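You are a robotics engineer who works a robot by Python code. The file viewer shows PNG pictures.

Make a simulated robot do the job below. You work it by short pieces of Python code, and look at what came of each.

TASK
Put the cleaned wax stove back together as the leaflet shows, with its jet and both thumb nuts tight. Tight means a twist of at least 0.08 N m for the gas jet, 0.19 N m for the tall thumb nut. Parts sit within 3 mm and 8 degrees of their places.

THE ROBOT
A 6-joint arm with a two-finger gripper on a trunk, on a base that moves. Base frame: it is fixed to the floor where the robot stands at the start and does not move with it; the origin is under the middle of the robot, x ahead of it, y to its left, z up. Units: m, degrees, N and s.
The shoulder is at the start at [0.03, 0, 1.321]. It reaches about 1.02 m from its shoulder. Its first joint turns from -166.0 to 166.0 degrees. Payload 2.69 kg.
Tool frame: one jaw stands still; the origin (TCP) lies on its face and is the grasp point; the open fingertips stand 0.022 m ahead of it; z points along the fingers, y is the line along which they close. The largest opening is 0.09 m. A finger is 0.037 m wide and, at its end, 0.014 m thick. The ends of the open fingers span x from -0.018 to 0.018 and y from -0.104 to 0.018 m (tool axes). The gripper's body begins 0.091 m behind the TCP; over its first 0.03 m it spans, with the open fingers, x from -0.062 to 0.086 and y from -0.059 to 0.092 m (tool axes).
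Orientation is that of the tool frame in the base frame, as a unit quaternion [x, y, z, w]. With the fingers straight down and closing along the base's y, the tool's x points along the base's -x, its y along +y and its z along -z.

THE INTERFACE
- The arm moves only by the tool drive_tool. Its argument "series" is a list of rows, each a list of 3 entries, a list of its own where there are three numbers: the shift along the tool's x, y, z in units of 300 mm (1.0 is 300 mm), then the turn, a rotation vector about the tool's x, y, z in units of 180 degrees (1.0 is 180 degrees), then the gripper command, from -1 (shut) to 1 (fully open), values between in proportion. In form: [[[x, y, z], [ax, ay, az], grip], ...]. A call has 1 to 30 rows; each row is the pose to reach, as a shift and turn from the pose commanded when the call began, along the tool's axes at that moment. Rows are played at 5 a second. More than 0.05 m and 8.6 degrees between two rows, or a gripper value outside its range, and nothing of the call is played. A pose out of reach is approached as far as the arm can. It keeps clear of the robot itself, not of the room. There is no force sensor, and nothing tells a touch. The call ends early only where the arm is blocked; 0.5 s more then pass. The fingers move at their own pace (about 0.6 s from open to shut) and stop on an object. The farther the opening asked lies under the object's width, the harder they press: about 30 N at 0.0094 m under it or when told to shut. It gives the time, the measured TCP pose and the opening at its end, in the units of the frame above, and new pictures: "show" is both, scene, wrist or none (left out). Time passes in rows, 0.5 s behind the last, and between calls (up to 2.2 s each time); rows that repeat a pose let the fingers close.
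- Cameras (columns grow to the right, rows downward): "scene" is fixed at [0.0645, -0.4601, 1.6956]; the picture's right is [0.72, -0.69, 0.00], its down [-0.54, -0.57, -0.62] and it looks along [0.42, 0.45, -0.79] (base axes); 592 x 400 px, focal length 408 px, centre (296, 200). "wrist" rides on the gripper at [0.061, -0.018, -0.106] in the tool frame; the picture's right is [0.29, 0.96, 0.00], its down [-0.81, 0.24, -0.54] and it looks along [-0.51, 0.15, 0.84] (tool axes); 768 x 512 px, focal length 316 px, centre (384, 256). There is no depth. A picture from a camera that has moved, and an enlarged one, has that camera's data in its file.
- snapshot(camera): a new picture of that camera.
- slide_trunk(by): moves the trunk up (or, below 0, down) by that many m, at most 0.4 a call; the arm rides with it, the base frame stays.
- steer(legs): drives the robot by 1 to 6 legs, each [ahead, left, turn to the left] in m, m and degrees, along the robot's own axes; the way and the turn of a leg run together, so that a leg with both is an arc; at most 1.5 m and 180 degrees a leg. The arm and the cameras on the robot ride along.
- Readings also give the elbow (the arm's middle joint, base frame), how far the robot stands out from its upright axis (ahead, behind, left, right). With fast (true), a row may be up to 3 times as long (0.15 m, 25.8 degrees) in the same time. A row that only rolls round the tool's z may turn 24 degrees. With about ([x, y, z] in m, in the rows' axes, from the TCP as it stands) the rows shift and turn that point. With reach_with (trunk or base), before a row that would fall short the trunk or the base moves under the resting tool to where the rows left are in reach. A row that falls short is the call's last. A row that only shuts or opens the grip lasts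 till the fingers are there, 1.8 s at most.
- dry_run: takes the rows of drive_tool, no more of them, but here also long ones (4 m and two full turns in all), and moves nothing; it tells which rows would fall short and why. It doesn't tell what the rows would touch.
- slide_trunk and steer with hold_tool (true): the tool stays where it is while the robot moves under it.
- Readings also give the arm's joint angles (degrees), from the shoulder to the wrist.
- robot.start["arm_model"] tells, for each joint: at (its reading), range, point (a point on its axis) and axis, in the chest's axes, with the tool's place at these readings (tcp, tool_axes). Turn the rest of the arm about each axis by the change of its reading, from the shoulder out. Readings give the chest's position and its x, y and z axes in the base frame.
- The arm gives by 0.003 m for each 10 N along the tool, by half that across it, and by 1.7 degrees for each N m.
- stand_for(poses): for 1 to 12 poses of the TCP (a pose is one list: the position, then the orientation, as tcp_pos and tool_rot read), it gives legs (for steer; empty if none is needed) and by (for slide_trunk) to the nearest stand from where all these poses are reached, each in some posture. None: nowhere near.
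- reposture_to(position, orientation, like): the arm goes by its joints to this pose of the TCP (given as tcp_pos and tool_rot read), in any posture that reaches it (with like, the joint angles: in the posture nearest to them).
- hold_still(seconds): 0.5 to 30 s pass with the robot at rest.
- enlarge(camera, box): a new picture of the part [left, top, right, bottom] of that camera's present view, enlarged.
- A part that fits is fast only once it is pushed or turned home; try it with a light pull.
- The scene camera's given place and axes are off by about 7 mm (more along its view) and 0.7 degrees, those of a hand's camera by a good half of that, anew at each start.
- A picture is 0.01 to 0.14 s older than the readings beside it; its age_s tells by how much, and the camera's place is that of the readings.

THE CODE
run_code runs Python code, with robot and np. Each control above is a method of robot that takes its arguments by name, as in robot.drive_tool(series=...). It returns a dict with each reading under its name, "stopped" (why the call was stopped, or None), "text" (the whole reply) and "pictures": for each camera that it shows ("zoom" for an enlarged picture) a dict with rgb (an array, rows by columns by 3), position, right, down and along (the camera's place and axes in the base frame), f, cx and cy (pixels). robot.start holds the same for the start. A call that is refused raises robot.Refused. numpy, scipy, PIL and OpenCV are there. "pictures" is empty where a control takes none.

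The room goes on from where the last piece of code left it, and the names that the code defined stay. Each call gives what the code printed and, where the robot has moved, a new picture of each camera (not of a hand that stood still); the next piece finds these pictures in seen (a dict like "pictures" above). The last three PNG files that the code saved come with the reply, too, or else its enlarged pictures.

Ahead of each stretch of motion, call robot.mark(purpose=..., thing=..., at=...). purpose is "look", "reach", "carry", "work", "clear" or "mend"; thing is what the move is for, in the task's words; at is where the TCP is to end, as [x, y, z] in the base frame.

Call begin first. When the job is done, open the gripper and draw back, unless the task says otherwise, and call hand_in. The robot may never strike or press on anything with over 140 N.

Request:
begin()

```text
The code runs in /workdir/runs/start0.
t: 0.0
tcp_pos: [0.1666, 0.4388, 1.1038]
tool_rot: [0.0, 1.0, -0.001, -0.001]
opening: 0.0901
joint angles: [-72.8, 30.5, 0.0, 120.4, 0.0, 29.1, 72.8]
elbow: [0.1001, 0.2275, 1.6502]
trunk travel left (down, up): [-0.39, 0.15]
robot x, y, heading: [0.0022, 0.0009, -0.2]
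stands out: [0.27, 0.27, 0.548, 0.27]
chest position: [0.0014, 0.0026, 1.3214]
chest axes: [[1.0, 0.0, -0.0011], [0.0, 1.0, -0.0024], [0.0011, 0.0024, 1.0]]
at 0 s; pictures: scene, wrist
```

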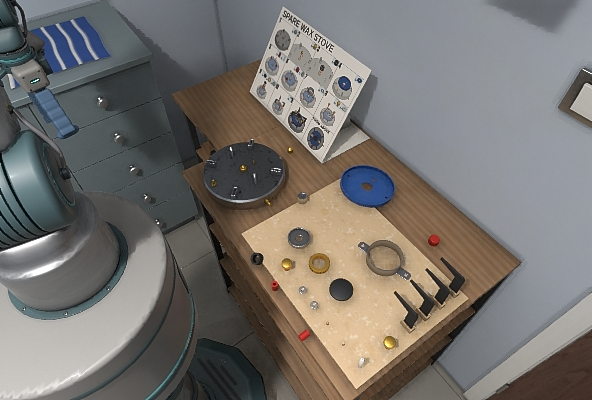

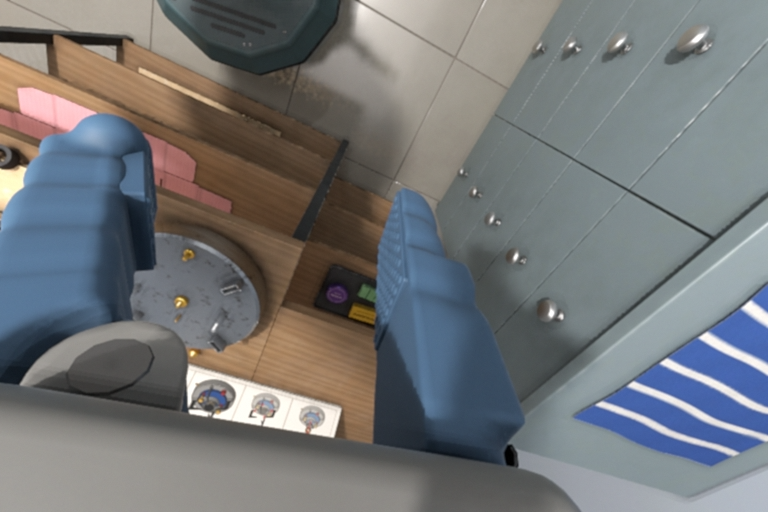

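```python
from PIL import Image
import json
print({k:(v if k!='pictures' else None) for k,v in robot.start.items()})
def save(p,name):
    Image.fromarray(np.asarray(p['rgb']).astype(np.uint8)).save(name)
r=robot.enlarge(camera='scene',box=[240,0,390,170]); p=r['pictures']['zoom']; print(p['rgb'].shape,{k:v for k,v in p.items() if k!='rgb'}); save(p,'a.png')
r=robot.enlarge(camera='scene',box=[190,125,320,225]); save(r['pictures']['zoom'],'b.png')
r=robot.enlarge(camera='scene',box=[230,150,490,400]); save(r['pictures']['zoom'],'c.png')
```

```text
{'stopped': None, 'text': 't: 0.0\ntcp_pos: [0.1666, 0.4388, 1.1038]\ntool_rot: [0.0, 1.0, -0.001, -0.001]\nopening: 0.0901\njoint angles: [-72.8, 30.5, 0.0, 120.4, 0.0, 29.1, 72.8]\nelbow: [0.1001, 0.2275, 1.6502]\ntrunk travel left (down, up): [-0.39, 0.15]\nrobot x, y, heading: [0.0022, 0.0009, -0.2]\nstands out: [0.27, 0.27, 0.548, 0.27]\nchest position: [0.0014, 0.0026, 1.3214]\nchest axes: [[1.0, 0.0, -0.0011], [0.0, 1.0, -0.0024], [0.0011, 0.0024, 1.0]]', 't': 0.0, 'tcp_pos': [0.1666, 0.4388, 1.1038], 'tool_rot': [0.0, 1.0, -0.001, -0.001], 'opening': 0.0901, 'joint angles': [-72.8, 30.5, 0.0, 120.4, 0.0, 29.1, 72.8], 'elbow': [0.1001, 0.2275, 1.6502], 'trunk travel left (down, up)': [-0.39, 0.15], 'robot x, y, heading': [0.0022, 0.0009, -0.2], 'stands out': [0.27, 0.27, 0.548, 0.27], 'chest position': [0.0014, 0.0026, 1.3214], 'chest axes': [[1.0, 0.0, -0.0011], [0.0, 1.0, -0.0024], [0.0011, 0.0024, 1.0]], 'pictures': None, 'arm_model': {'at': [-72.81, 30.45, 0.0, 120.37, 0.02, 29.11, 72.78], 'range': [[-164.0, 164.0], [-84.0, 118.0], [0.0, 0.0], [2.0, 147.0], [-164.0, 164.0], [-115.0, 115.0], [-172.0, 172.0]], 'point': [[0.0287, -0.0027, -0.1724], [0.0285, -0.0031, 0.0007], [0.0466, 0.0555, 0.1058], [0.099, 0.225, 0.3309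], [0.1265, 0.314, 0.2458], [0.1635, 0.4331, 0.0239], [0.1636, 0.4334, -0.0461]], 'axis': [[0.0011, 0.0024, -1.0], [-0.9553, 0.2956, -0.0004], [0.0, 0.0, 0.0], [-0.9553, 0.2956, -0.0004], [0.1451, 0.4678, -0.8718], [-0.9552, 0.2959, -0.0002], [0.0013, 0.0035, -1.0]], 'slides': [False, False, False, False, False, False, False], 'tcp': [0.1638, 0.434, -0.2141], 'tool_axes': [[-1.0, -0.0001, -0.0013], [-0.0001, 1.0, 0.0035], [0.0013, 0.0035, -1.0]]}}
(400, 592, 3) {'position': array([ 0.0645, -0.4601,  1.6956]), 'right': array([ 0.725 , -0.6888,  0.    ]), 'down': array([-0.5428, -0.5714, -0.6156]), 'along': array([ 0.424 ,  0.4463, -0.7881]), 'f': 960.2, 'cx': 251.3, 'cy': 470.6, 'age_s': 0.025}
at 0 s; pictures: a.png, b.png, c.png
```

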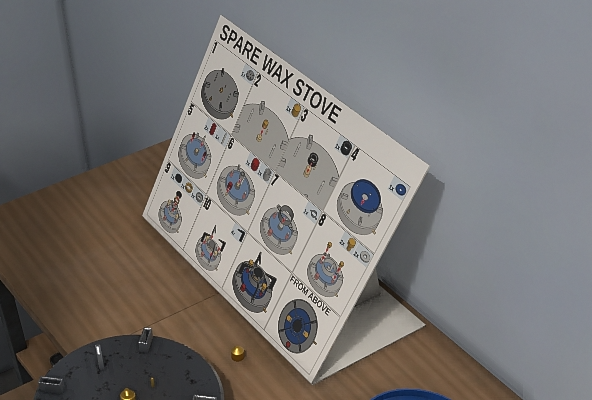

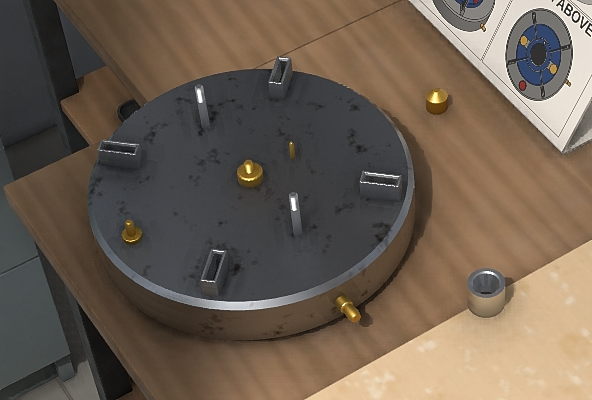

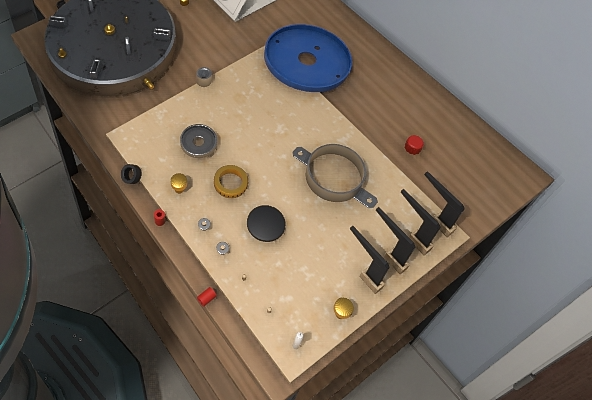

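```python
import cv2
def zoom(cam,box):
    r=robot.enlarge(camera=cam,box=box); return r['pictures']['zoom']
S0=robot.start['pictures']['scene']
def mosaic(cam,box,k=6):
    # build k-times mosaic
    W,H=(592,400) if cam=='scene' else (768,512)
    w,h=W/k,H/k
    base=robot.snapshot(camera=cam)['pictures'][cam]
    x0,y0,x1,y1=box
    out=np.zeros((int((y1-y0)*k),int((x1-x0)*k),3),np.uint8)
    ys=np.arange(y0,y1,h*0.9); xs=np.arange(x0,x1,w*0.9)
    for y in ys:
        for x in xs:
            xx=min(x,W-w); yy=min(y,H-h)
            p=zoom(cam,[float(xx),float(yy),float(xx+w),float(yy+h)])
            s=p['f']/base['f']
            # zoom px u -> base px: (u-cx)/s+bcx
            M=np.array([[k/s,0,(base['cx']-p['cx']/s-x0)*k],[0,k/s,(base['cy']-p['cy']/s-y0)*k]])
            im=cv2.warpAffine(np.asarray(p['rgb']).astype(np.uint8),M,(out.shape[1],out.shape[0]),flags=cv2.INTER_CUBIC)
            m=cv2.warpAffine(np.ones(p['rgb'].shape[:2],np.uint8),M,(out.shape[1],out.shape[0]),flags=cv2.INTER_NEAREST)
            m=cv2.erode(m,np.ones((5,5),np.uint8))
            out[m>0]=im[m>0]
    P=dict(base); P['rgb']=out; P['f']=base['f']*k; P['cx']=(base['cx']-x0)*k; P['cy']=(base['cy']-y0)*k
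    return P
L=mosaic('scene',[240,0,380,170])
save(L,'a.png')
print(L['rgb'].shape)
```

```text
(1020, 840, 3)
at 0 s; pictures: a.png
```

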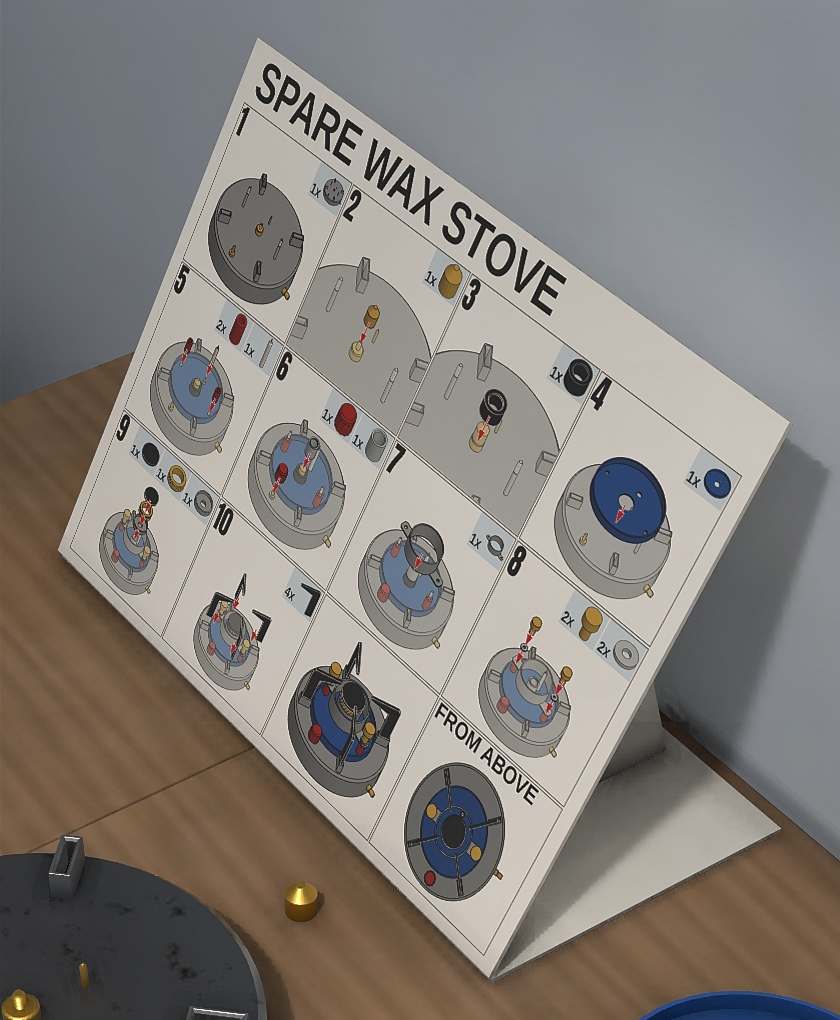

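```python
src=np.float32([[258,38],[790,423],[492,979],[58,551]])
dst=np.float32([[0,0],[2000,0],[2000,1500],[0,1500]])
Hm=cv2.getPerspectiveTransform(src,dst)
R=cv2.warpPerspective(L['rgb'],Hm,(2000,1500),flags=cv2.INTER_LANCZOS4)
Image.fromarray(R[150:620]).save('a.png')
Image.fromarray(R[570:1060]).save('b.png')
Image.fromarray(R[1010:1500]).save('c.png')
```

```text
at 0 s; pictures: a.png, b.png, c.png
```

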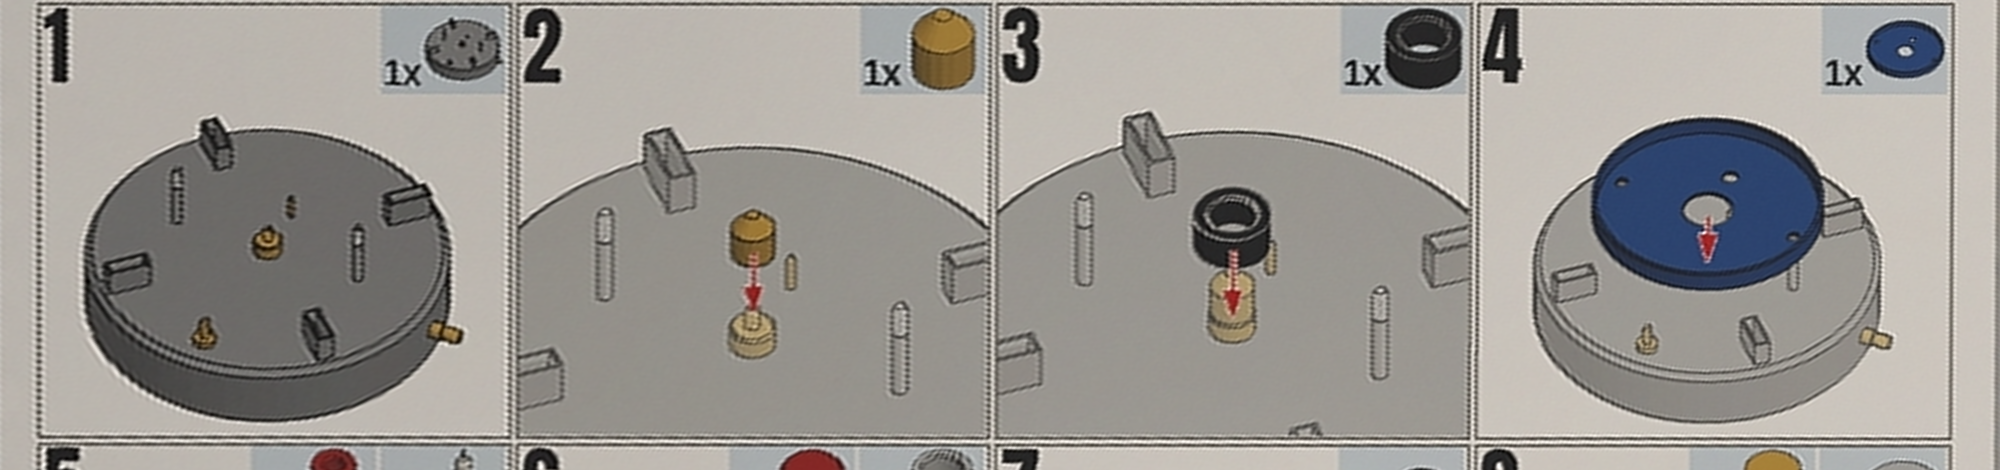

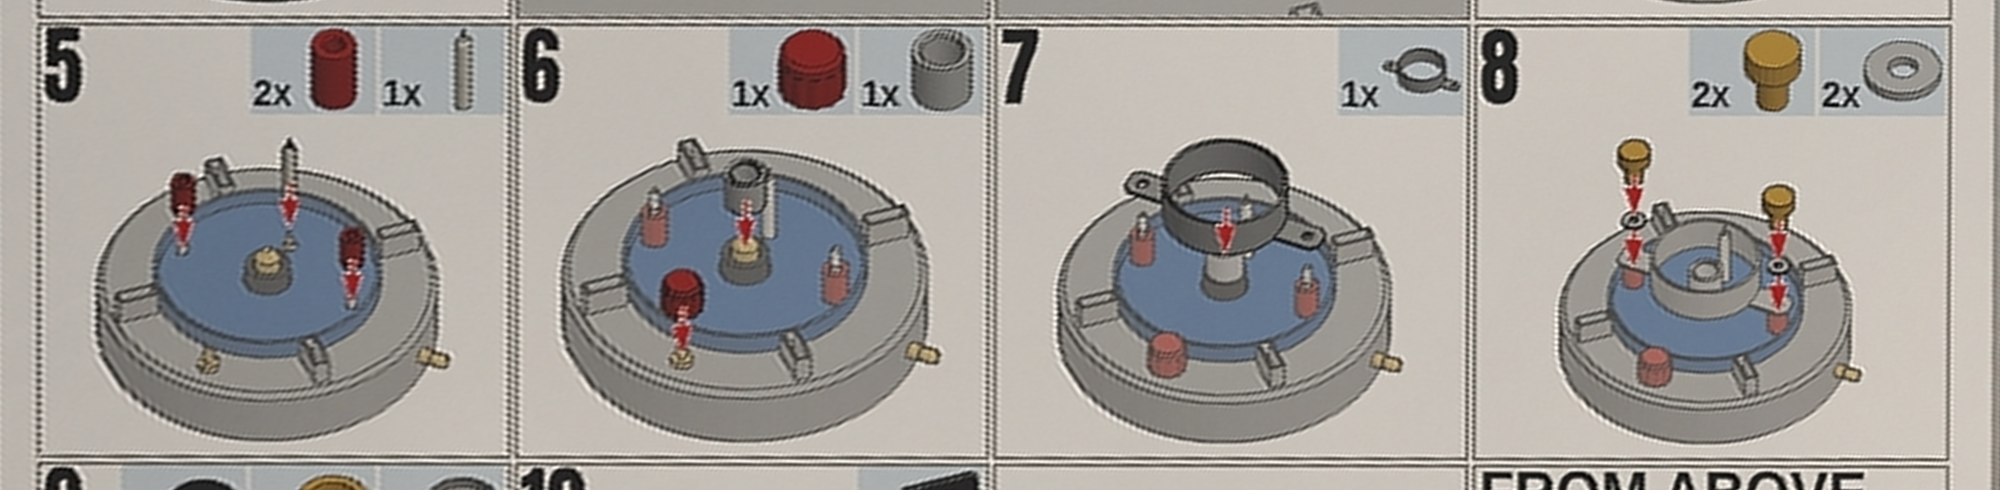

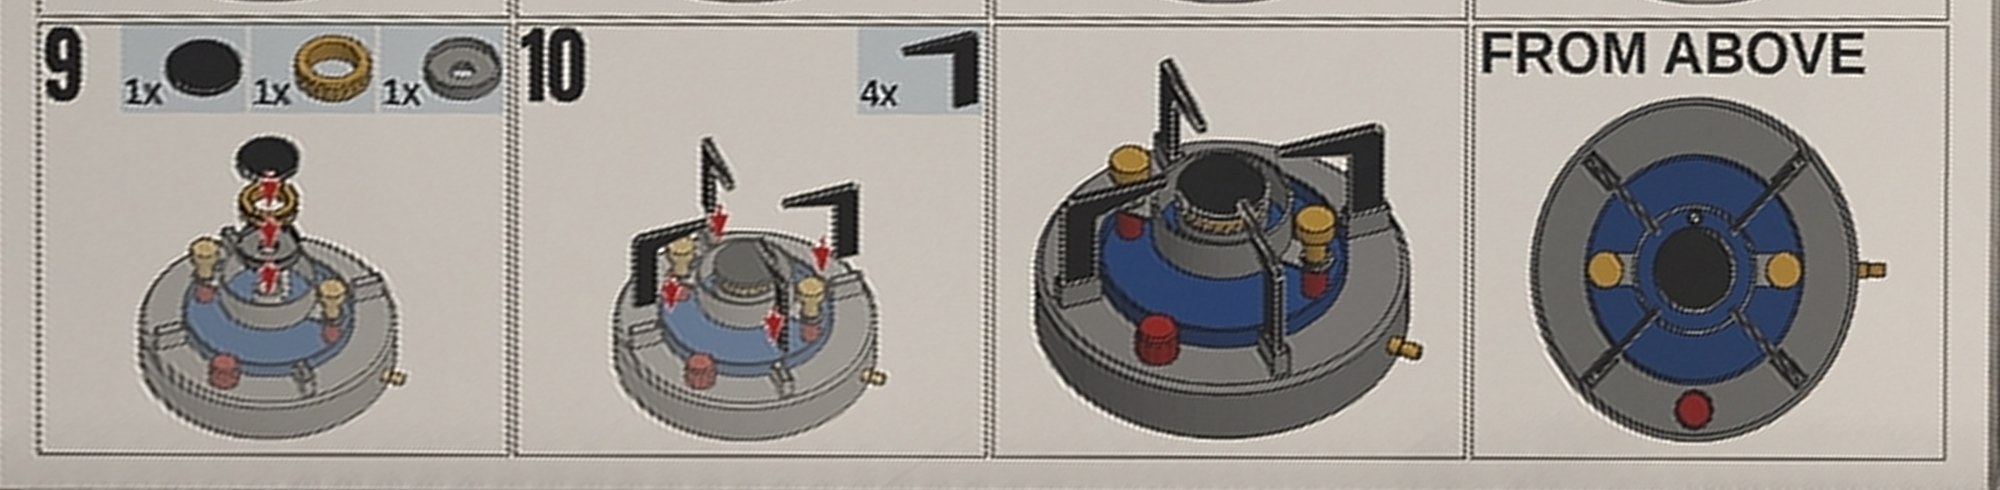

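```python
M0=mosaic('scene',[180,120,490,400])
save(M0,'m0.png')
im=M0['rgb']; print(im.shape)
Image.fromarray(im[0:700,0:1400]).save('a.png')
Image.fromarray(im[550:1680,300:1200]).save('b.png')
Image.fromarray(im[550:1500,950:1860]).save('c.png')
```

```text
(1680, 1860, 3)
at 0 s; pictures: a.png, b.png, c.png
```

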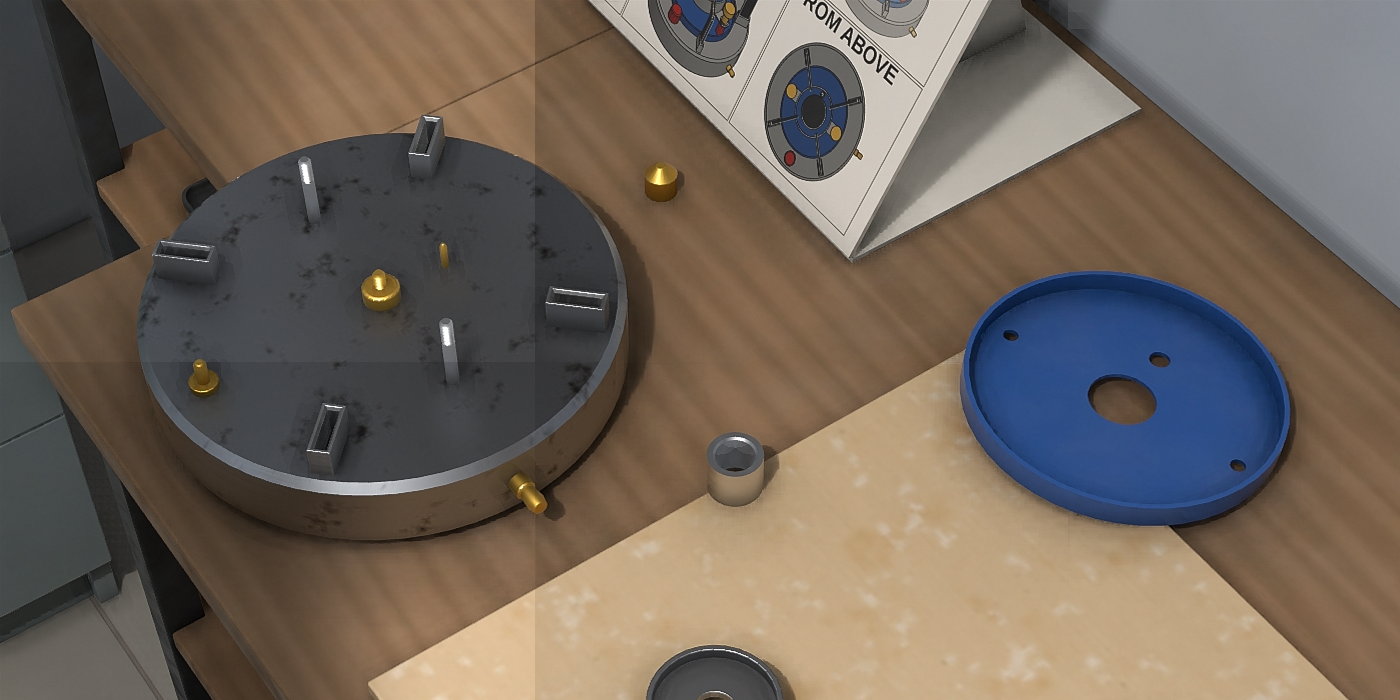

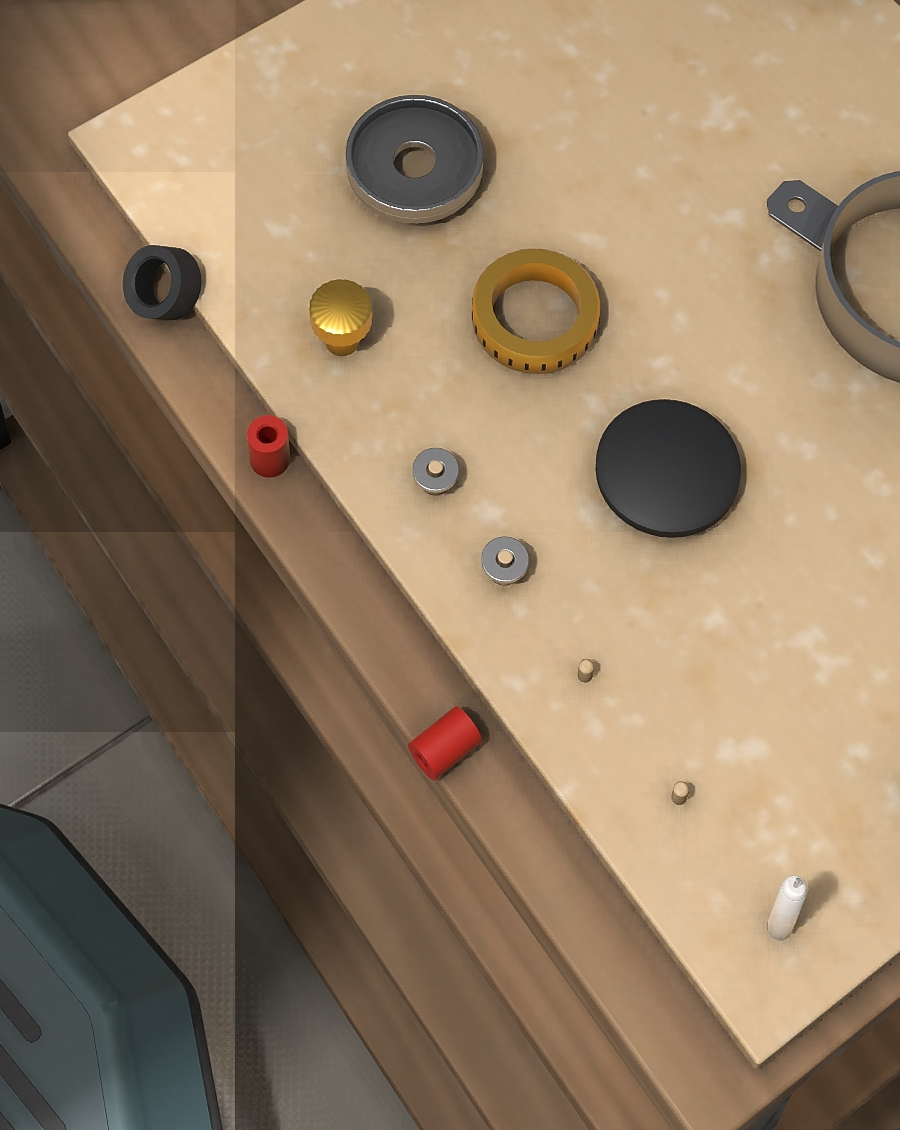

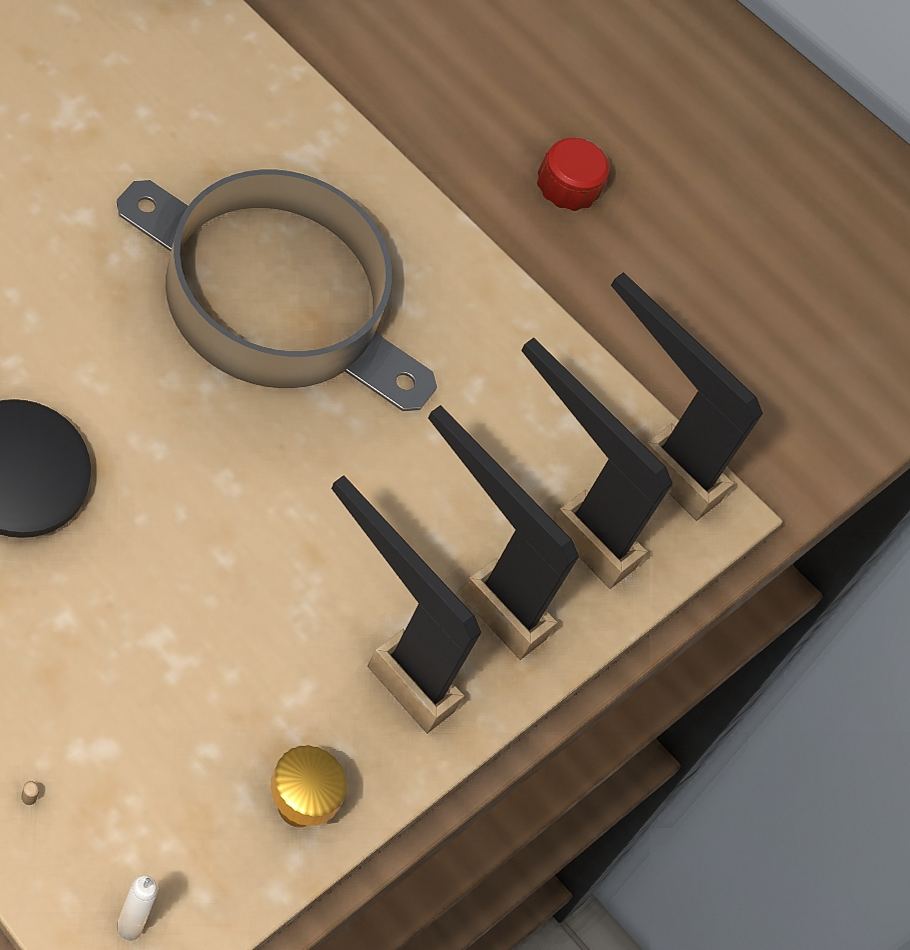

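```python
G=mosaic('scene',[0,0,140,160]); save(G,'a.png')
W0=robot.snapshot(camera='wrist')['pictures']['wrist']
print({k:v for k,v in W0.items() if k!='rgb'})
Wz=zoom('wrist',[100,200,340,360]); save(Wz,'b.png'); print({k:v for k,v in Wz.items() if k!='rgb'})
Z=zoom('scene',[235,240,325,300]); save(Z,'c.png')
```

```text
{'position': array([0.1068, 0.4214, 1.208 ]), 'right': array([-0.2883,  0.9576, -0.0013]), 'down': array([0.8094, 0.2444, 0.534 ]), 'along': array([ 0.5116,  0.153 , -0.8455]), 'f': 316.5, 'cx': 384.0, 'cy': 256.0, 'age_s': 0.044}
{'position': array([0.1068, 0.4214, 1.208 ]), 'right': array([-0.2883,  0.9576, -0.0013]), 'down': array([0.8094, 0.2444, 0.534 ]), 'along': array([ 0.5116,  0.153 , -0.8455]), 'f': 1012.7, 'cx': 908.8, 'cy': 179.2, 'age_s': 0.044}
at 0 s; pictures: a.png, b.png, c.png
```

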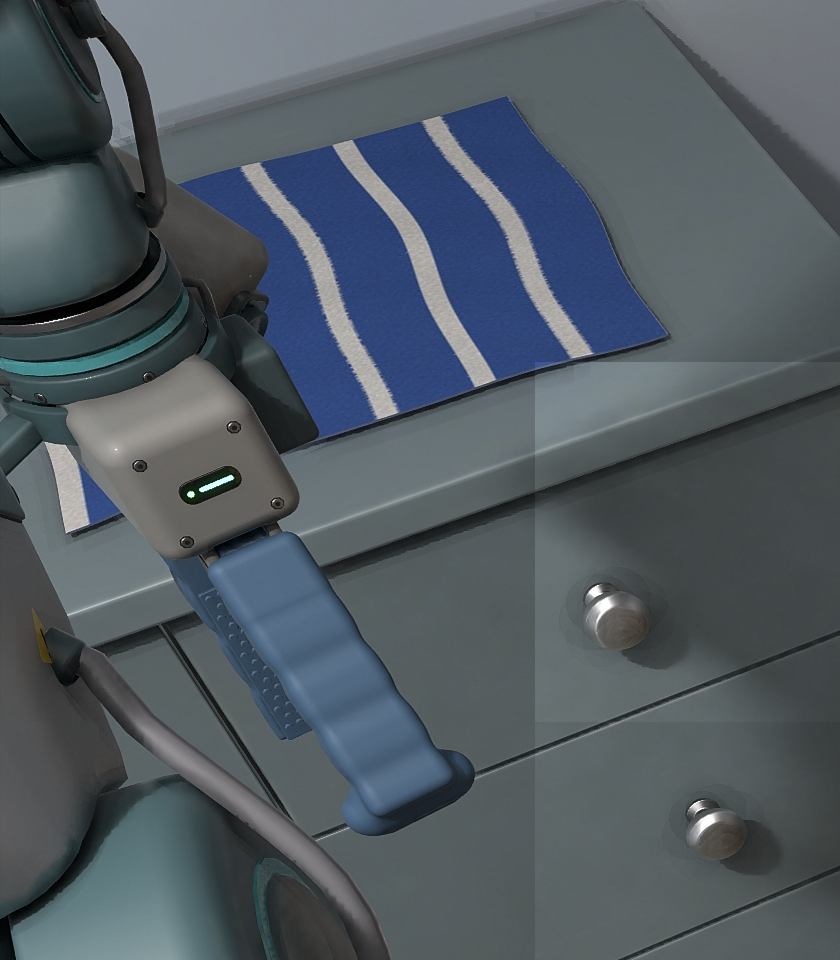

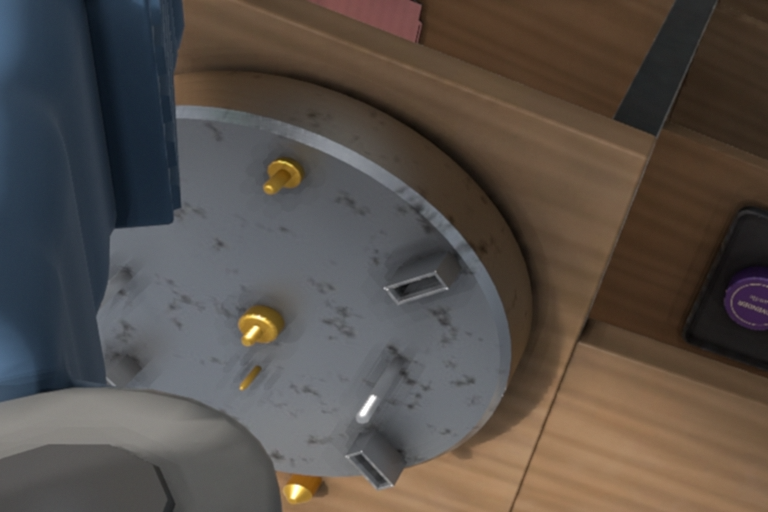

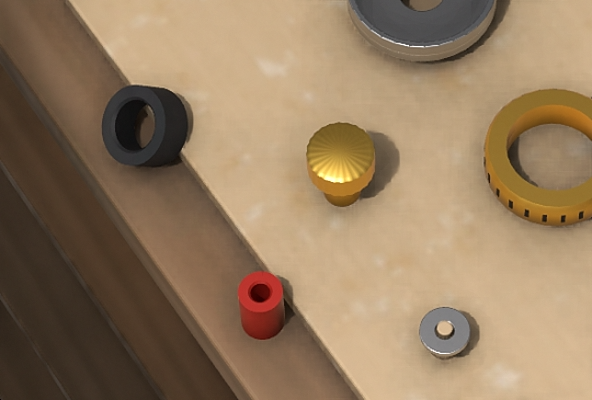

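```python
from scipy.spatial.transform import Rotation as Rot, Slerp
from scipy.optimize import least_squares
np.set_printoptions(precision=4,suppress=True,linewidth=160)
def ray(P,uv):
    d=np.array(P['along'])+np.array(P['right'])*(uv[0]-P['cx'])/P['f']+np.array(P['down'])*(uv[1]-P['cy'])/P['f']
    return np.array(P['position'],float),d/np.linalg.norm(d)
def proj(P,X):
    X=np.asarray(X,float)-np.array(P['position'])
    z=X@np.array(P['along'])
    return np.stack([P['cx']+P['f']*(X@np.array(P['right']))/z,P['cy']+P['f']*(X@np.array(P['down']))/z],-1)
def onz(P,uv,z):
    o,d=ray(P,uv); return o+d*(z-o[2])/d[2]
def tri(*obs):
    A=np.zeros((3,3));b=np.zeros(3);rs=[]
    for P,uv in obs:
        o,d=ray(P,uv); Q=np.eye(3)-np.outer(d,d); A+=Q;b+=Q@o; rs.append((o,Q))
    X=np.linalg.solve(A,b)
    return X,[round(float(np.linalg.norm(Q@(X-o))*1000),2) for o,Q in rs]
for n,a,b in [('c',(378,273),(246,342)),('valve',(200,363),(268,189)),('studL',(304,159),(361,418)),('pin',(443,245),(241,388)),('jet',(660,166),(296,498)),('corner',(13,313),(655,137))]:
    print(n,*tri((M0,a),(Wz,b)))
```

```text
c [0.4995 0.2147 0.8469] [1.74, 1.74]
valve [0.406  0.2275 0.8467] [2.31, 2.31]
studL [0.5077 0.2772 0.8709] [1.16, 1.16]
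pin [0.5346 0.2095 0.8443] [1.56, 1.56]
jet [0.6755 0.21   0.7988] [0.23, 0.23]
corner [0.3819 0.3733 0.7766] [1.33, 1.33]
at 0 s; pictures: none, as the robot has not moved
```

```python
ZT=0.778
def B(u,v): return (u+300,v+550)
def C(u,v): return (u+950,v+550)
def info(n,uv,z,w=None):
    X=onz(M0,uv,z); dep=(X-M0['position'])@M0['along']
    print(n,X, None if w is None else round(w*dep/M0['f']*1000,1))
info('base top c',(383,312),0.826,490)
info('jet',(660,186),ZT+.005,33)
info('tube',(736,455),ZT+.03,56)
info('tray',(1125,398),ZT+.005,328)
info('bowl',B(415,160),ZT+.01,137)
info('collar',B(162,283),ZT+.013,73)
info('nut1',B(341,310),ZT+.033,63)
info('crown',B(536,310),ZT+.01,128)
info('cap',B(668,467),ZT+.01,145)
info('sp1',B(268,434),ZT+.025,40)
info('sp2',B(445,742),ZT+.008,45)
info('w1',B(436,469),ZT+.012,46)
info('w2',B(505,559),ZT+.012,47)
info('ign',B(781,932),ZT+.004,25)
info('nut2',C(308,783),ZT+.033,73)
info('shield',C(282,262),ZT+.03,218)
info('knob',C(576,163),ZT+.02,68)
for uv in [C(415,690),C(513,615),C(605,545),C(692,475)]: info('sup',uv,ZT+.02)
for uv in [B(68,133),B(759,1065),C(782,522)]: info('board',uv,ZT+.004)
for uv in [(852,260),(1140,110)]: info('leaf',uv,ZT)
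print(onz(L,(58,551),ZT),onz(L,(492,979),ZT))
print(onz(S0,(521,264),ZT))
# top-down view
def ortho(P,z,x0,x1,y0,y1,res=0.0005):
    xs=np.arange(x1,x0,-res); ys=np.arange(y1,y0,-res)
    X,Y=np.meshgrid(xs,ys,indexing='ij')
    uv=proj(P,np.stack([X,Y,np.full_like(X,z)],-1)).astype(np.float32)
    return cv2.remap(np.asarray(P['rgb']).astype(np.uint8),uv[...,0],uv[...,1],cv2.INTER_LINEAR)
Image.fromarray(ortho(M0,ZT+.004,0.25,0.85,-0.45,0.4)).save('a.png')
```

```text
base top c [0.4942 0.2086 0.826 ] 233.3
jet [0.676  0.2108 0.783 ] 17.2
tube [0.5656 0.0404 0.808 ] 26.0
tray [ 0.7413 -0.0502  0.783 ] 159.3
bowl [ 0.4707 -0.0446  0.788 ] 60.0
collar [ 0.3497 -0.0167  0.791 ] 30.8
nut1 [ 0.3883 -0.0866  0.811 ] 25.8
crown [ 0.4561 -0.1332  0.788 ] 53.7
cap [ 0.4435 -0.2197  0.788 ] 58.2
sp1 [ 0.3322 -0.1043  0.803 ] 15.9
sp2 [ 0.3015 -0.2373  0.786 ] 16.8
w1 [ 0.3747 -0.1569  0.79  ] 18.4
w2 [ 0.3677 -0.2028  0.79  ] 18.4
ign [ 0.342  -0.3686  0.782 ] 9.0
nut2 [ 0.4186 -0.3814  0.811 ] 26.3
shield [ 0.583 -0.238  0.808] 90.7
knob [ 0.7198 -0.2921  0.798 ] 29.4
sup [ 0.4803 -0.3861  0.798 ] None
sup [ 0.5311 -0.394   0.798 ] None
sup [ 0.5806 -0.4019  0.798 ] None
sup [ 0.6304 -0.4087  0.798 ] None
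board [0.3714 0.0747 0.782 ] None
board [ 0.3027 -0.3926  0.782 ] None
board [ 0.6491 -0.4438  0.782 ] None
leaf [0.7143 0.1081 0.778 ] None
leaf [0.9061 0.0782 0.778 ] None
[0.7774 0.5324 0.778 ] [0.7148 0.1086 0.778 ]
[ 0.8306 -0.484   0.778 ]
at 0 s; pictures: a.png
```

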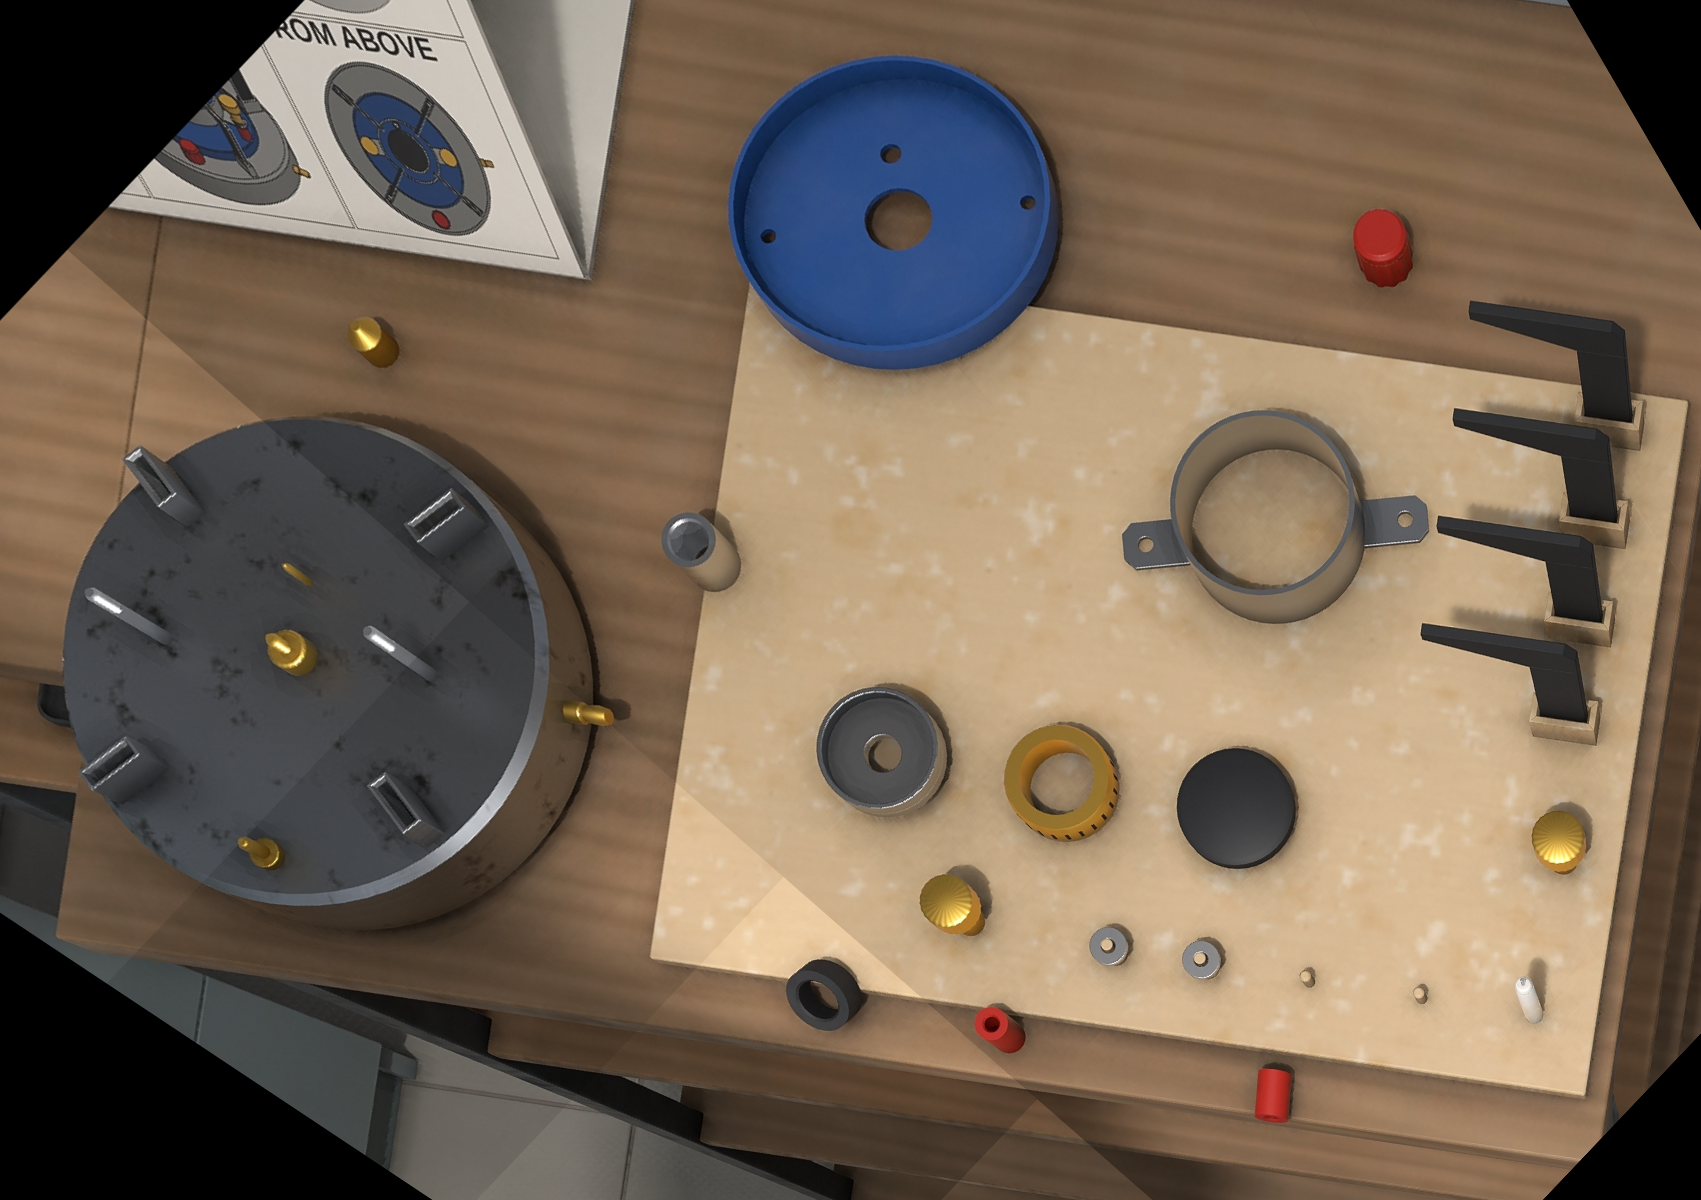

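```python
AM=robot.start['arm_model']
AT=np.array(AM['at']);PT=np.array(AM['point']);AX=np.array(AM['axis']);RG=np.array(AM['range'])
TA=np.array(AM['tool_axes']).T; TP=np.array(AM['tcp'])
def fk(q,full=False):
    R=np.eye(3);t=np.zeros(3);pts=[]
    for i in range(7):
        pts.append(R@PT[i]+t)
        if i==2: continue
        Ri=Rot.from_rotvec(AX[i]/np.linalg.norm(AX[i])*np.radians(q[i]-AT[i])).as_matrix()
        t=R@(PT[i]-Ri@PT[i])+t; R=R@Ri
    if full: return R@TP+t,R@TA,np.array(pts)
    return R@TP+t,R@TA
R0=np.diag([-1.,1,-1])
def RY(psi,tilt=0):
    # yaw about base z, then tilt about the tool's own y
    return Rot.from_euler('z',psi,degrees=True).as_matrix()@R0@Rot.from_euler('y',tilt,degrees=True).as_matrix()
def ik(p,R,q0,chest=(0,0,1.3214)):
    idx=[0,1,3,4,5,6]
    def f(x):
        q=np.zeros(7);q[idx]=x
        pp,RR=fk(q)
        return np.r_[(pp+np.array(chest)-p)*1000,Rot.from_matrix(RR@R.T).as_rotvec()*300]
    x0=np.clip(np.array(q0,float)[idx],RG[idx,0]+.01,RG[idx,1]-.01)
    s=least_squares(f,x0,bounds=(RG[idx,0],RG[idx,1]))
    q=np.zeros(7);q[idx]=s.x
    return q,np.linalg.norm(s.fun)
for dz in [0,-0.1,-0.2]:
    print(dz)
    for n,p in [('jet',(0.676,0.21,0.805)),('tray',(0.67,-0.02,0.805)),('trayfar',(0.82,-0.05,0.805)),('knob',(0.72,-0.29,0.805)),('sup',(0.63,-0.41,0.85)),('sp1',(0.33,-0.10,0.81)),('sp1 hi',(0.33,-0.10,0.95)),('st hi',(0.49,0.21,0.98))]:
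        q,e=ik(np.array(p),RY(0),[0,50,0,80,0,50,0],(0,0,1.3214+dz)); print('  ',n,q.round(0),round(e,1))
print(tri((L,(790,423)),(L,(790,423)))[0] if False else '')
# leaflet lean: top corner lies in vertical plane through side
b0=onz(L,(492,979),ZT); b1=onz(L,(58,551),ZT); u=(b1-b0)/np.linalg.norm(b1-b0)
o,d=ray(L,(790,423)); t=((b0-o)@u)/(d@u); print('top corner',o+d*t,u)
o,d=ray(L,(258,38)); t=((b1-o)@u)/(d@u); print('top corner2',o+d*t)
save(zoom('scene',[370,325,410,360]),'a.png');save(zoom('scene',[240,247,276,272]),'b.png');save(zoom('scene',[215,140,305,200]),'c.png')
```

```text
0
   jet [-18.  88.   0.  52.  -0.  41.  18.] 0.0
   tray [ 2. 82.  0. 65. -0. 32. -1.] 0.0
   trayfar [  3. 104.   0.  12.  -0.  59.  -3.] 45.6
   knob [ 23. 105.   0.  12.  -0.  62. -23.] 12.1
   sup [ 34.  90.   0.  38.  -0.  52. -34.] 0.0
   sp1 [ 18.  71.   0. 127.   0. -18. -18.] 0.0
   sp1 hi [ 18.  48.   0. 140.   1.  -8. -19.] 0.0
   st hi [-25.  50.   0. 109.  -0.  21.  25.] 0.0
-0.1
   jet [-18.  74.   0.  64.  -0.  42.  18.] 0.0
   tray [ 2. 70.  0. 75. -0. 35. -1.] 0.0
   trayfar [ 3. 97.  0. 12. -0. 68. -3.] 22.9
   knob [ 23.  87.   0.  33.  -0.  59. -22.] 0.0
   sup [ 34.  76.   0.  51.  -0.  53. -34.] 0.0
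   sp1 [ 18.  55.   0. 137.   1. -12. -19.] 0.0
   sp1 hi [ 18.  30.   0. 144.  -1.   7. -17.] 0.0
   st hi [-25.  38.   0. 111.  -0.  31.  25.] 0.0
-0.2
   jet [-18.  63.   0.  69.  -0.  47.  18.] 0.0
   tray [ 2. 59.  0. 81. -0. 41. -1.] 0.0
   trayfar [ 3. 90.  0. 12. -0. 77. -3.] 10.1
   knob [ 23.  75.   0.  44.  -0.  61. -22.] 0.0
   sup [ 34.  66.   0.  56.  -0.  58. -34.] 0.0
   sp1 [ 18.  37.   0. 143. -34.   0.  16.] 0.0
   sp1 hi [ 18.  12.   0. 143.  -0.  25. -17.] 0.0
   st hi [-25.  28.   0. 109.  -0.  43.  25.] 0.0

top corner [0.8636 0.0866 1.0473] [ 0.1461  0.9893 -0.    ]
top corner2 [0.9285 0.5101 1.0448]
at 0 s; pictures: a.png, b.png, c.png
```

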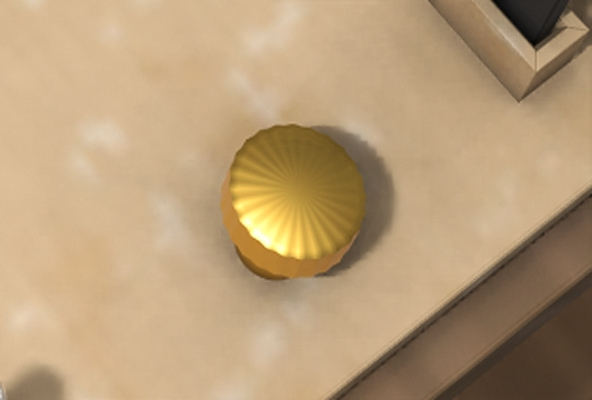

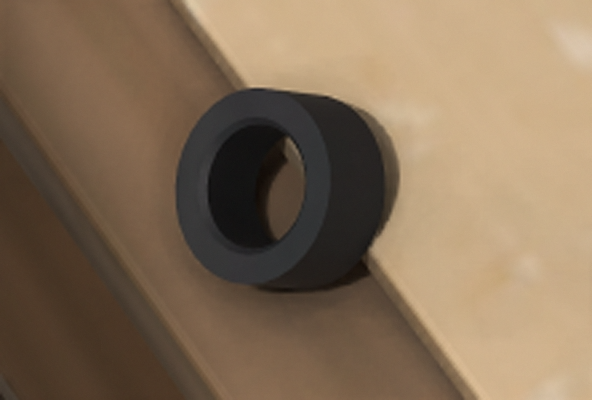

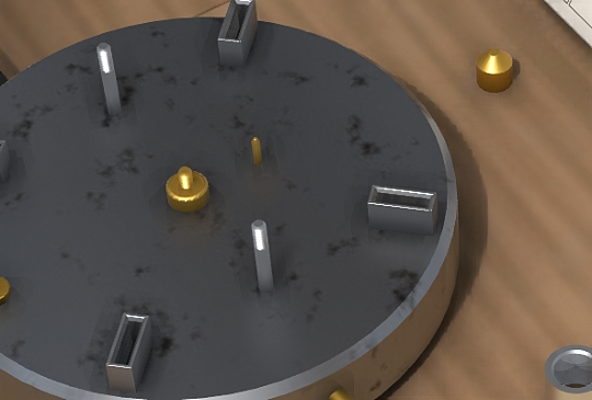

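```python
import pickle
ST={'p':np.array(robot.start['tcp_pos']),'R':Rot.from_quat(robot.start['tool_rot']).as_matrix(),'w':0.09,'last':robot.start}
ST['R']=RY(0)
LOG=[]
def g_of(w): return float(np.clip(w/0.045-1,-1,1))
def meas(r=None):
    r=r or ST['last']; return np.array(r['tcp_pos']),Rot.from_quat(r['tool_rot']).as_matrix()
def yaw_of(R):
    y=R[:,1]; return np.degrees(np.arctan2(-y[0],y[1]))
def plan(wps,win=2.0):
    """wps: dicts p,R,w,v(m/row),a(deg/row). returns list of (p,R,w) rows"""
    P=[ST['p']];Rs=[ST['R']];W=[ST['w']];T=[0.]
    for w in wps:
        p=np.array(w.get('p',P[-1]),float);R=w.get('R',Rs[-1]);ww=w.get('w',W[-1])
        ang=np.degrees(Rot.from_matrix(Rs[-1].T@R).magnitude())
        dt=max(np.linalg.norm(p-P[-1])/w.get('v',0.044),ang/w.get('a',8.0),w.get('n',0.3))
        P.append(p);Rs.append(R);W.append(ww);T.append(T[-1]+dt)
    P=np.array(P);T=np.array(T);sl=Slerp(T,Rot.from_matrix(np.array(Rs)))
    n=int(np.ceil(T[-1]+win-1e-6)); tt=np.linspace(-win/2,T[-1]+win/2,n+1)[1:]
    rows=[]
    for t in tt:
        ts=np.clip(t+np.linspace(-win/2,win/2,21),0,T[-1])
        p=np.array([np.interp(ts,T,P[:,k]).mean() for k in range(3)])
        rows.append((p,sl(ts).mean().as_matrix(),float(np.interp(ts,T,W).mean())))
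    rows[-1]=(P[-1],Rs[-1],W[-1])
    return rows
def torows(rows):
    return [[[float(v) for v in ST['R'].T@(p-ST['p'])/0.3],[float(v) for v in Rot.from_matrix(ST['R'].T@R).as_rotvec()/np.pi],g_of(w)] for p,R,w in rows]
def report(r):
    p,R=meas(r)
    print('t',r['t'],'tcp',p,'yaw %.1f'%yaw_of(R),'open',r['opening'],'| meas-cmd mm',((p-ST['p'])*1000).round(1),'deg',np.degrees(Rot.from_matrix(R@ST['R'].T).as_rotvec()).round(2),'q',r['joint angles'],'STOP '+str(r['stopped']) if r['stopped'] else '')
def play(rows,**kw):
    while rows:
        k=len(rows) if len(rows)<=30 else int(np.ceil(len(rows)/np.ceil(len(rows)/30)))
        part,rows=rows[:k],rows[k:]
        r=robot.drive_tool(series=torows(part),**kw); ST['last']=r
        ST['p'],ST['R'],ST['w']=part[-1]
        report(r); LOG.append((ST['p'],ST['R'],{k:v for k,v in r.items() if k!='pictures'}))
        if r['stopped']:
            print(r['text']); ST['p'],ST['R']=meas(r); raise RuntimeError('stopped')
    return r
def go(*wps,win=2.0,**kw): return play(plan(wps,win),**kw)
def dry(*wps,win=2.0):
    rows=plan(wps,win); print(len(rows),'rows')
    if len(rows)>30: rows=[rows[i] for i in np.linspace(0,len(rows)-1,30).round().astype(int)]
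    print(robot.dry_run(series=torows(rows))['text'])
VIEWS={}
def shot(name,cam='wrist'):
    r=robot.snapshot(camera=cam); P=r['pictures'][cam]; P['tcp']=meas(); P['cmd']=(ST['p'].copy(),ST['R'].copy()); VIEWS[name]=P; return P
dry(dict(p=[0.45,0.25,0.97],R=RY(45),w=0.032))
robot.mark(purpose='reach',thing='gas jet',at=[0.667,0.21,0.805])
r=go(dict(p=[0.45,0.25,0.97],R=RY(45),w=0.032))
P=shot('v1'); p,R=meas(); print(R.T@(P['position']-p), R.T@P['right'],R.T@P['along'])
```

```text
11 rows
every row is in reach
t 3.8 tcp [0.4486 0.2485 0.9711] yaw 45.2 open 0.0321 | meas-cmd mm [-1.4 -1.5  1.1] deg [0.02 0.26 0.18] q [-30.7, 49.2, 0.0, 113.3, 0.2, 17.5, -14.7] 
[ 0.061  -0.0176 -0.104 ] [ 0.2881  0.9576 -0.0002] [-0.5131  0.1546  0.8443]
at 4 s; pictures: scene, wrist
```

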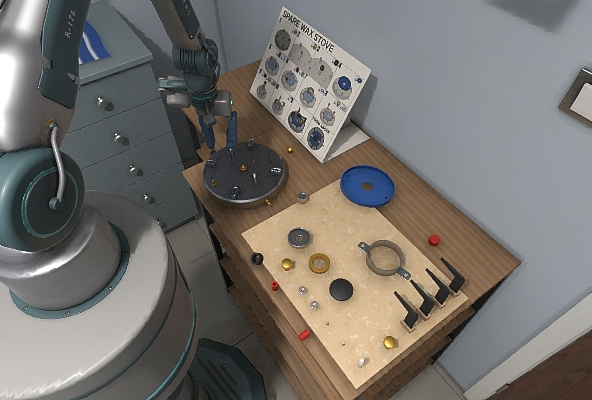

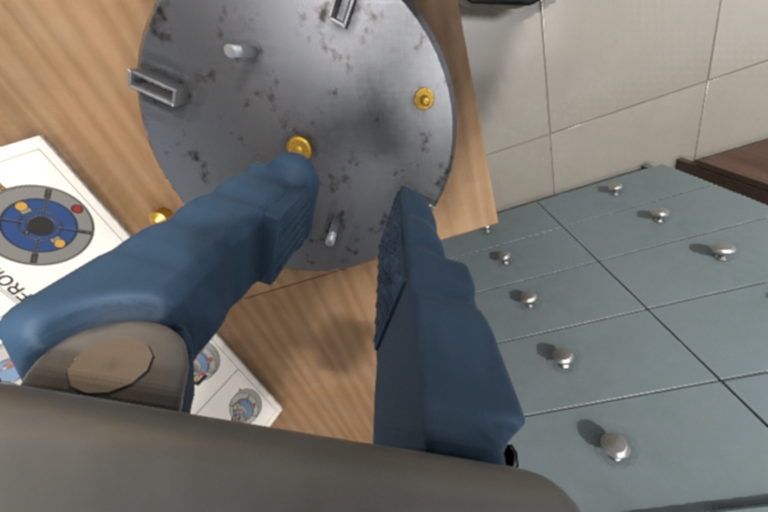

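```python
def mosaic(cam,box,k=6):
    W,H=(592,400) if cam=='scene' else (768,512)
    w,h=W/k,H/k
    base=robot.snapshot(camera=cam)['pictures'][cam]
    x0,y0,x1,y1=box
    out=np.zeros((int((y1-y0)*k),int((x1-x0)*k),3),np.float32); filled=np.zeros(out.shape[:2],bool)
    nx=max(1,int(np.ceil((x1-x0-w)/(w*0.85)))+1); ny=max(1,int(np.ceil((y1-y0-h)/(h*0.85)))+1)
    xs=np.linspace(x0-1,x1-w+1,nx) if nx>1 else [(x0+x1-w)/2]; ys=np.linspace(y0-1,y1-h+1,ny) if ny>1 else [(y0+y1-h)/2]
    for y in ys:
        for x in xs:
            xx=float(np.clip(x,0,W-w)); yy=float(np.clip(y,0,H-h))
            p=zoom(cam,[xx,yy,xx+w,yy+h]); s=p['f']/base['f']
            M=np.array([[k/s,0,(base['cx']-p['cx']/s-x0)*k+0.5*(k/s-1)],[0,k/s,(base['cy']-p['cy']/s-y0)*k+0.5*(k/s-1)]])
            im=cv2.warpAffine(np.asarray(p['rgb']).astype(np.float32),M,(out.shape[1],out.shape[0]),flags=cv2.INTER_CUBIC)
            m=cv2.erode(cv2.warpAffine(np.ones(p['rgb'].shape[:2],np.uint8),M,(out.shape[1],out.shape[0]),flags=cv2.INTER_NEAREST),np.ones((5,5),np.uint8))>0
            ov=m&filled
            if ov.sum()>500: im*=out[ov].mean()/im[ov].mean()
            out[m&~filled]=im[m&~filled]; filled|=m
    P=dict(base); P['rgb']=np.clip(out,0,255).astype(np.uint8); P['f']=base['f']*k; P['cx']=(base['cx']-x0)*k; P['cy']=(base['cy']-y0)*k
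    P['cam']=cam; P['tcp']=meas(); P['cmd']=(ST['p'].copy(),ST['R'].copy()); P['box']=box;P['k']=k
    return P
def view(name,cam,box,k=6,f=None):
    P=mosaic(cam,box,k); VIEWS[name]=P
    if f: save(P,f)
    return P
Gs=view('s1','scene',[150,50,260,170],6,'a.png')
V1=view('w1','wrist',[100,0,500,300],4,'b.png')
p,R=meas()
for q in [(0,0,0),(0.0185,0,0.022),(-0.0185,0,0.022),(0.0185,-0.032,0.022),(-0.0185,-0.032,0.022),(0.0185,0.014,0.022)]:
    print(q,proj(Gs,p+R@q).round(0),proj(V1,p+R@q).round(0))
```

```text
(0, 0, 0) [387. 510.] [1128. 1002.]
(0.0185, 0, 0.022) [389. 577.] [1180.  745.]
(-0.0185, 0, 0.022) [401. 518.] [1084. 1033.]
(0.0185, -0.032, 0.022) [463. 578.] [874. 656.]
(-0.0185, -0.032, 0.022) [473. 519.] [815. 965.]
(0.0185, 0.014, 0.022) [356. 577.] [1307.  782.]
at 4 s; pictures: a.png, b.png
```

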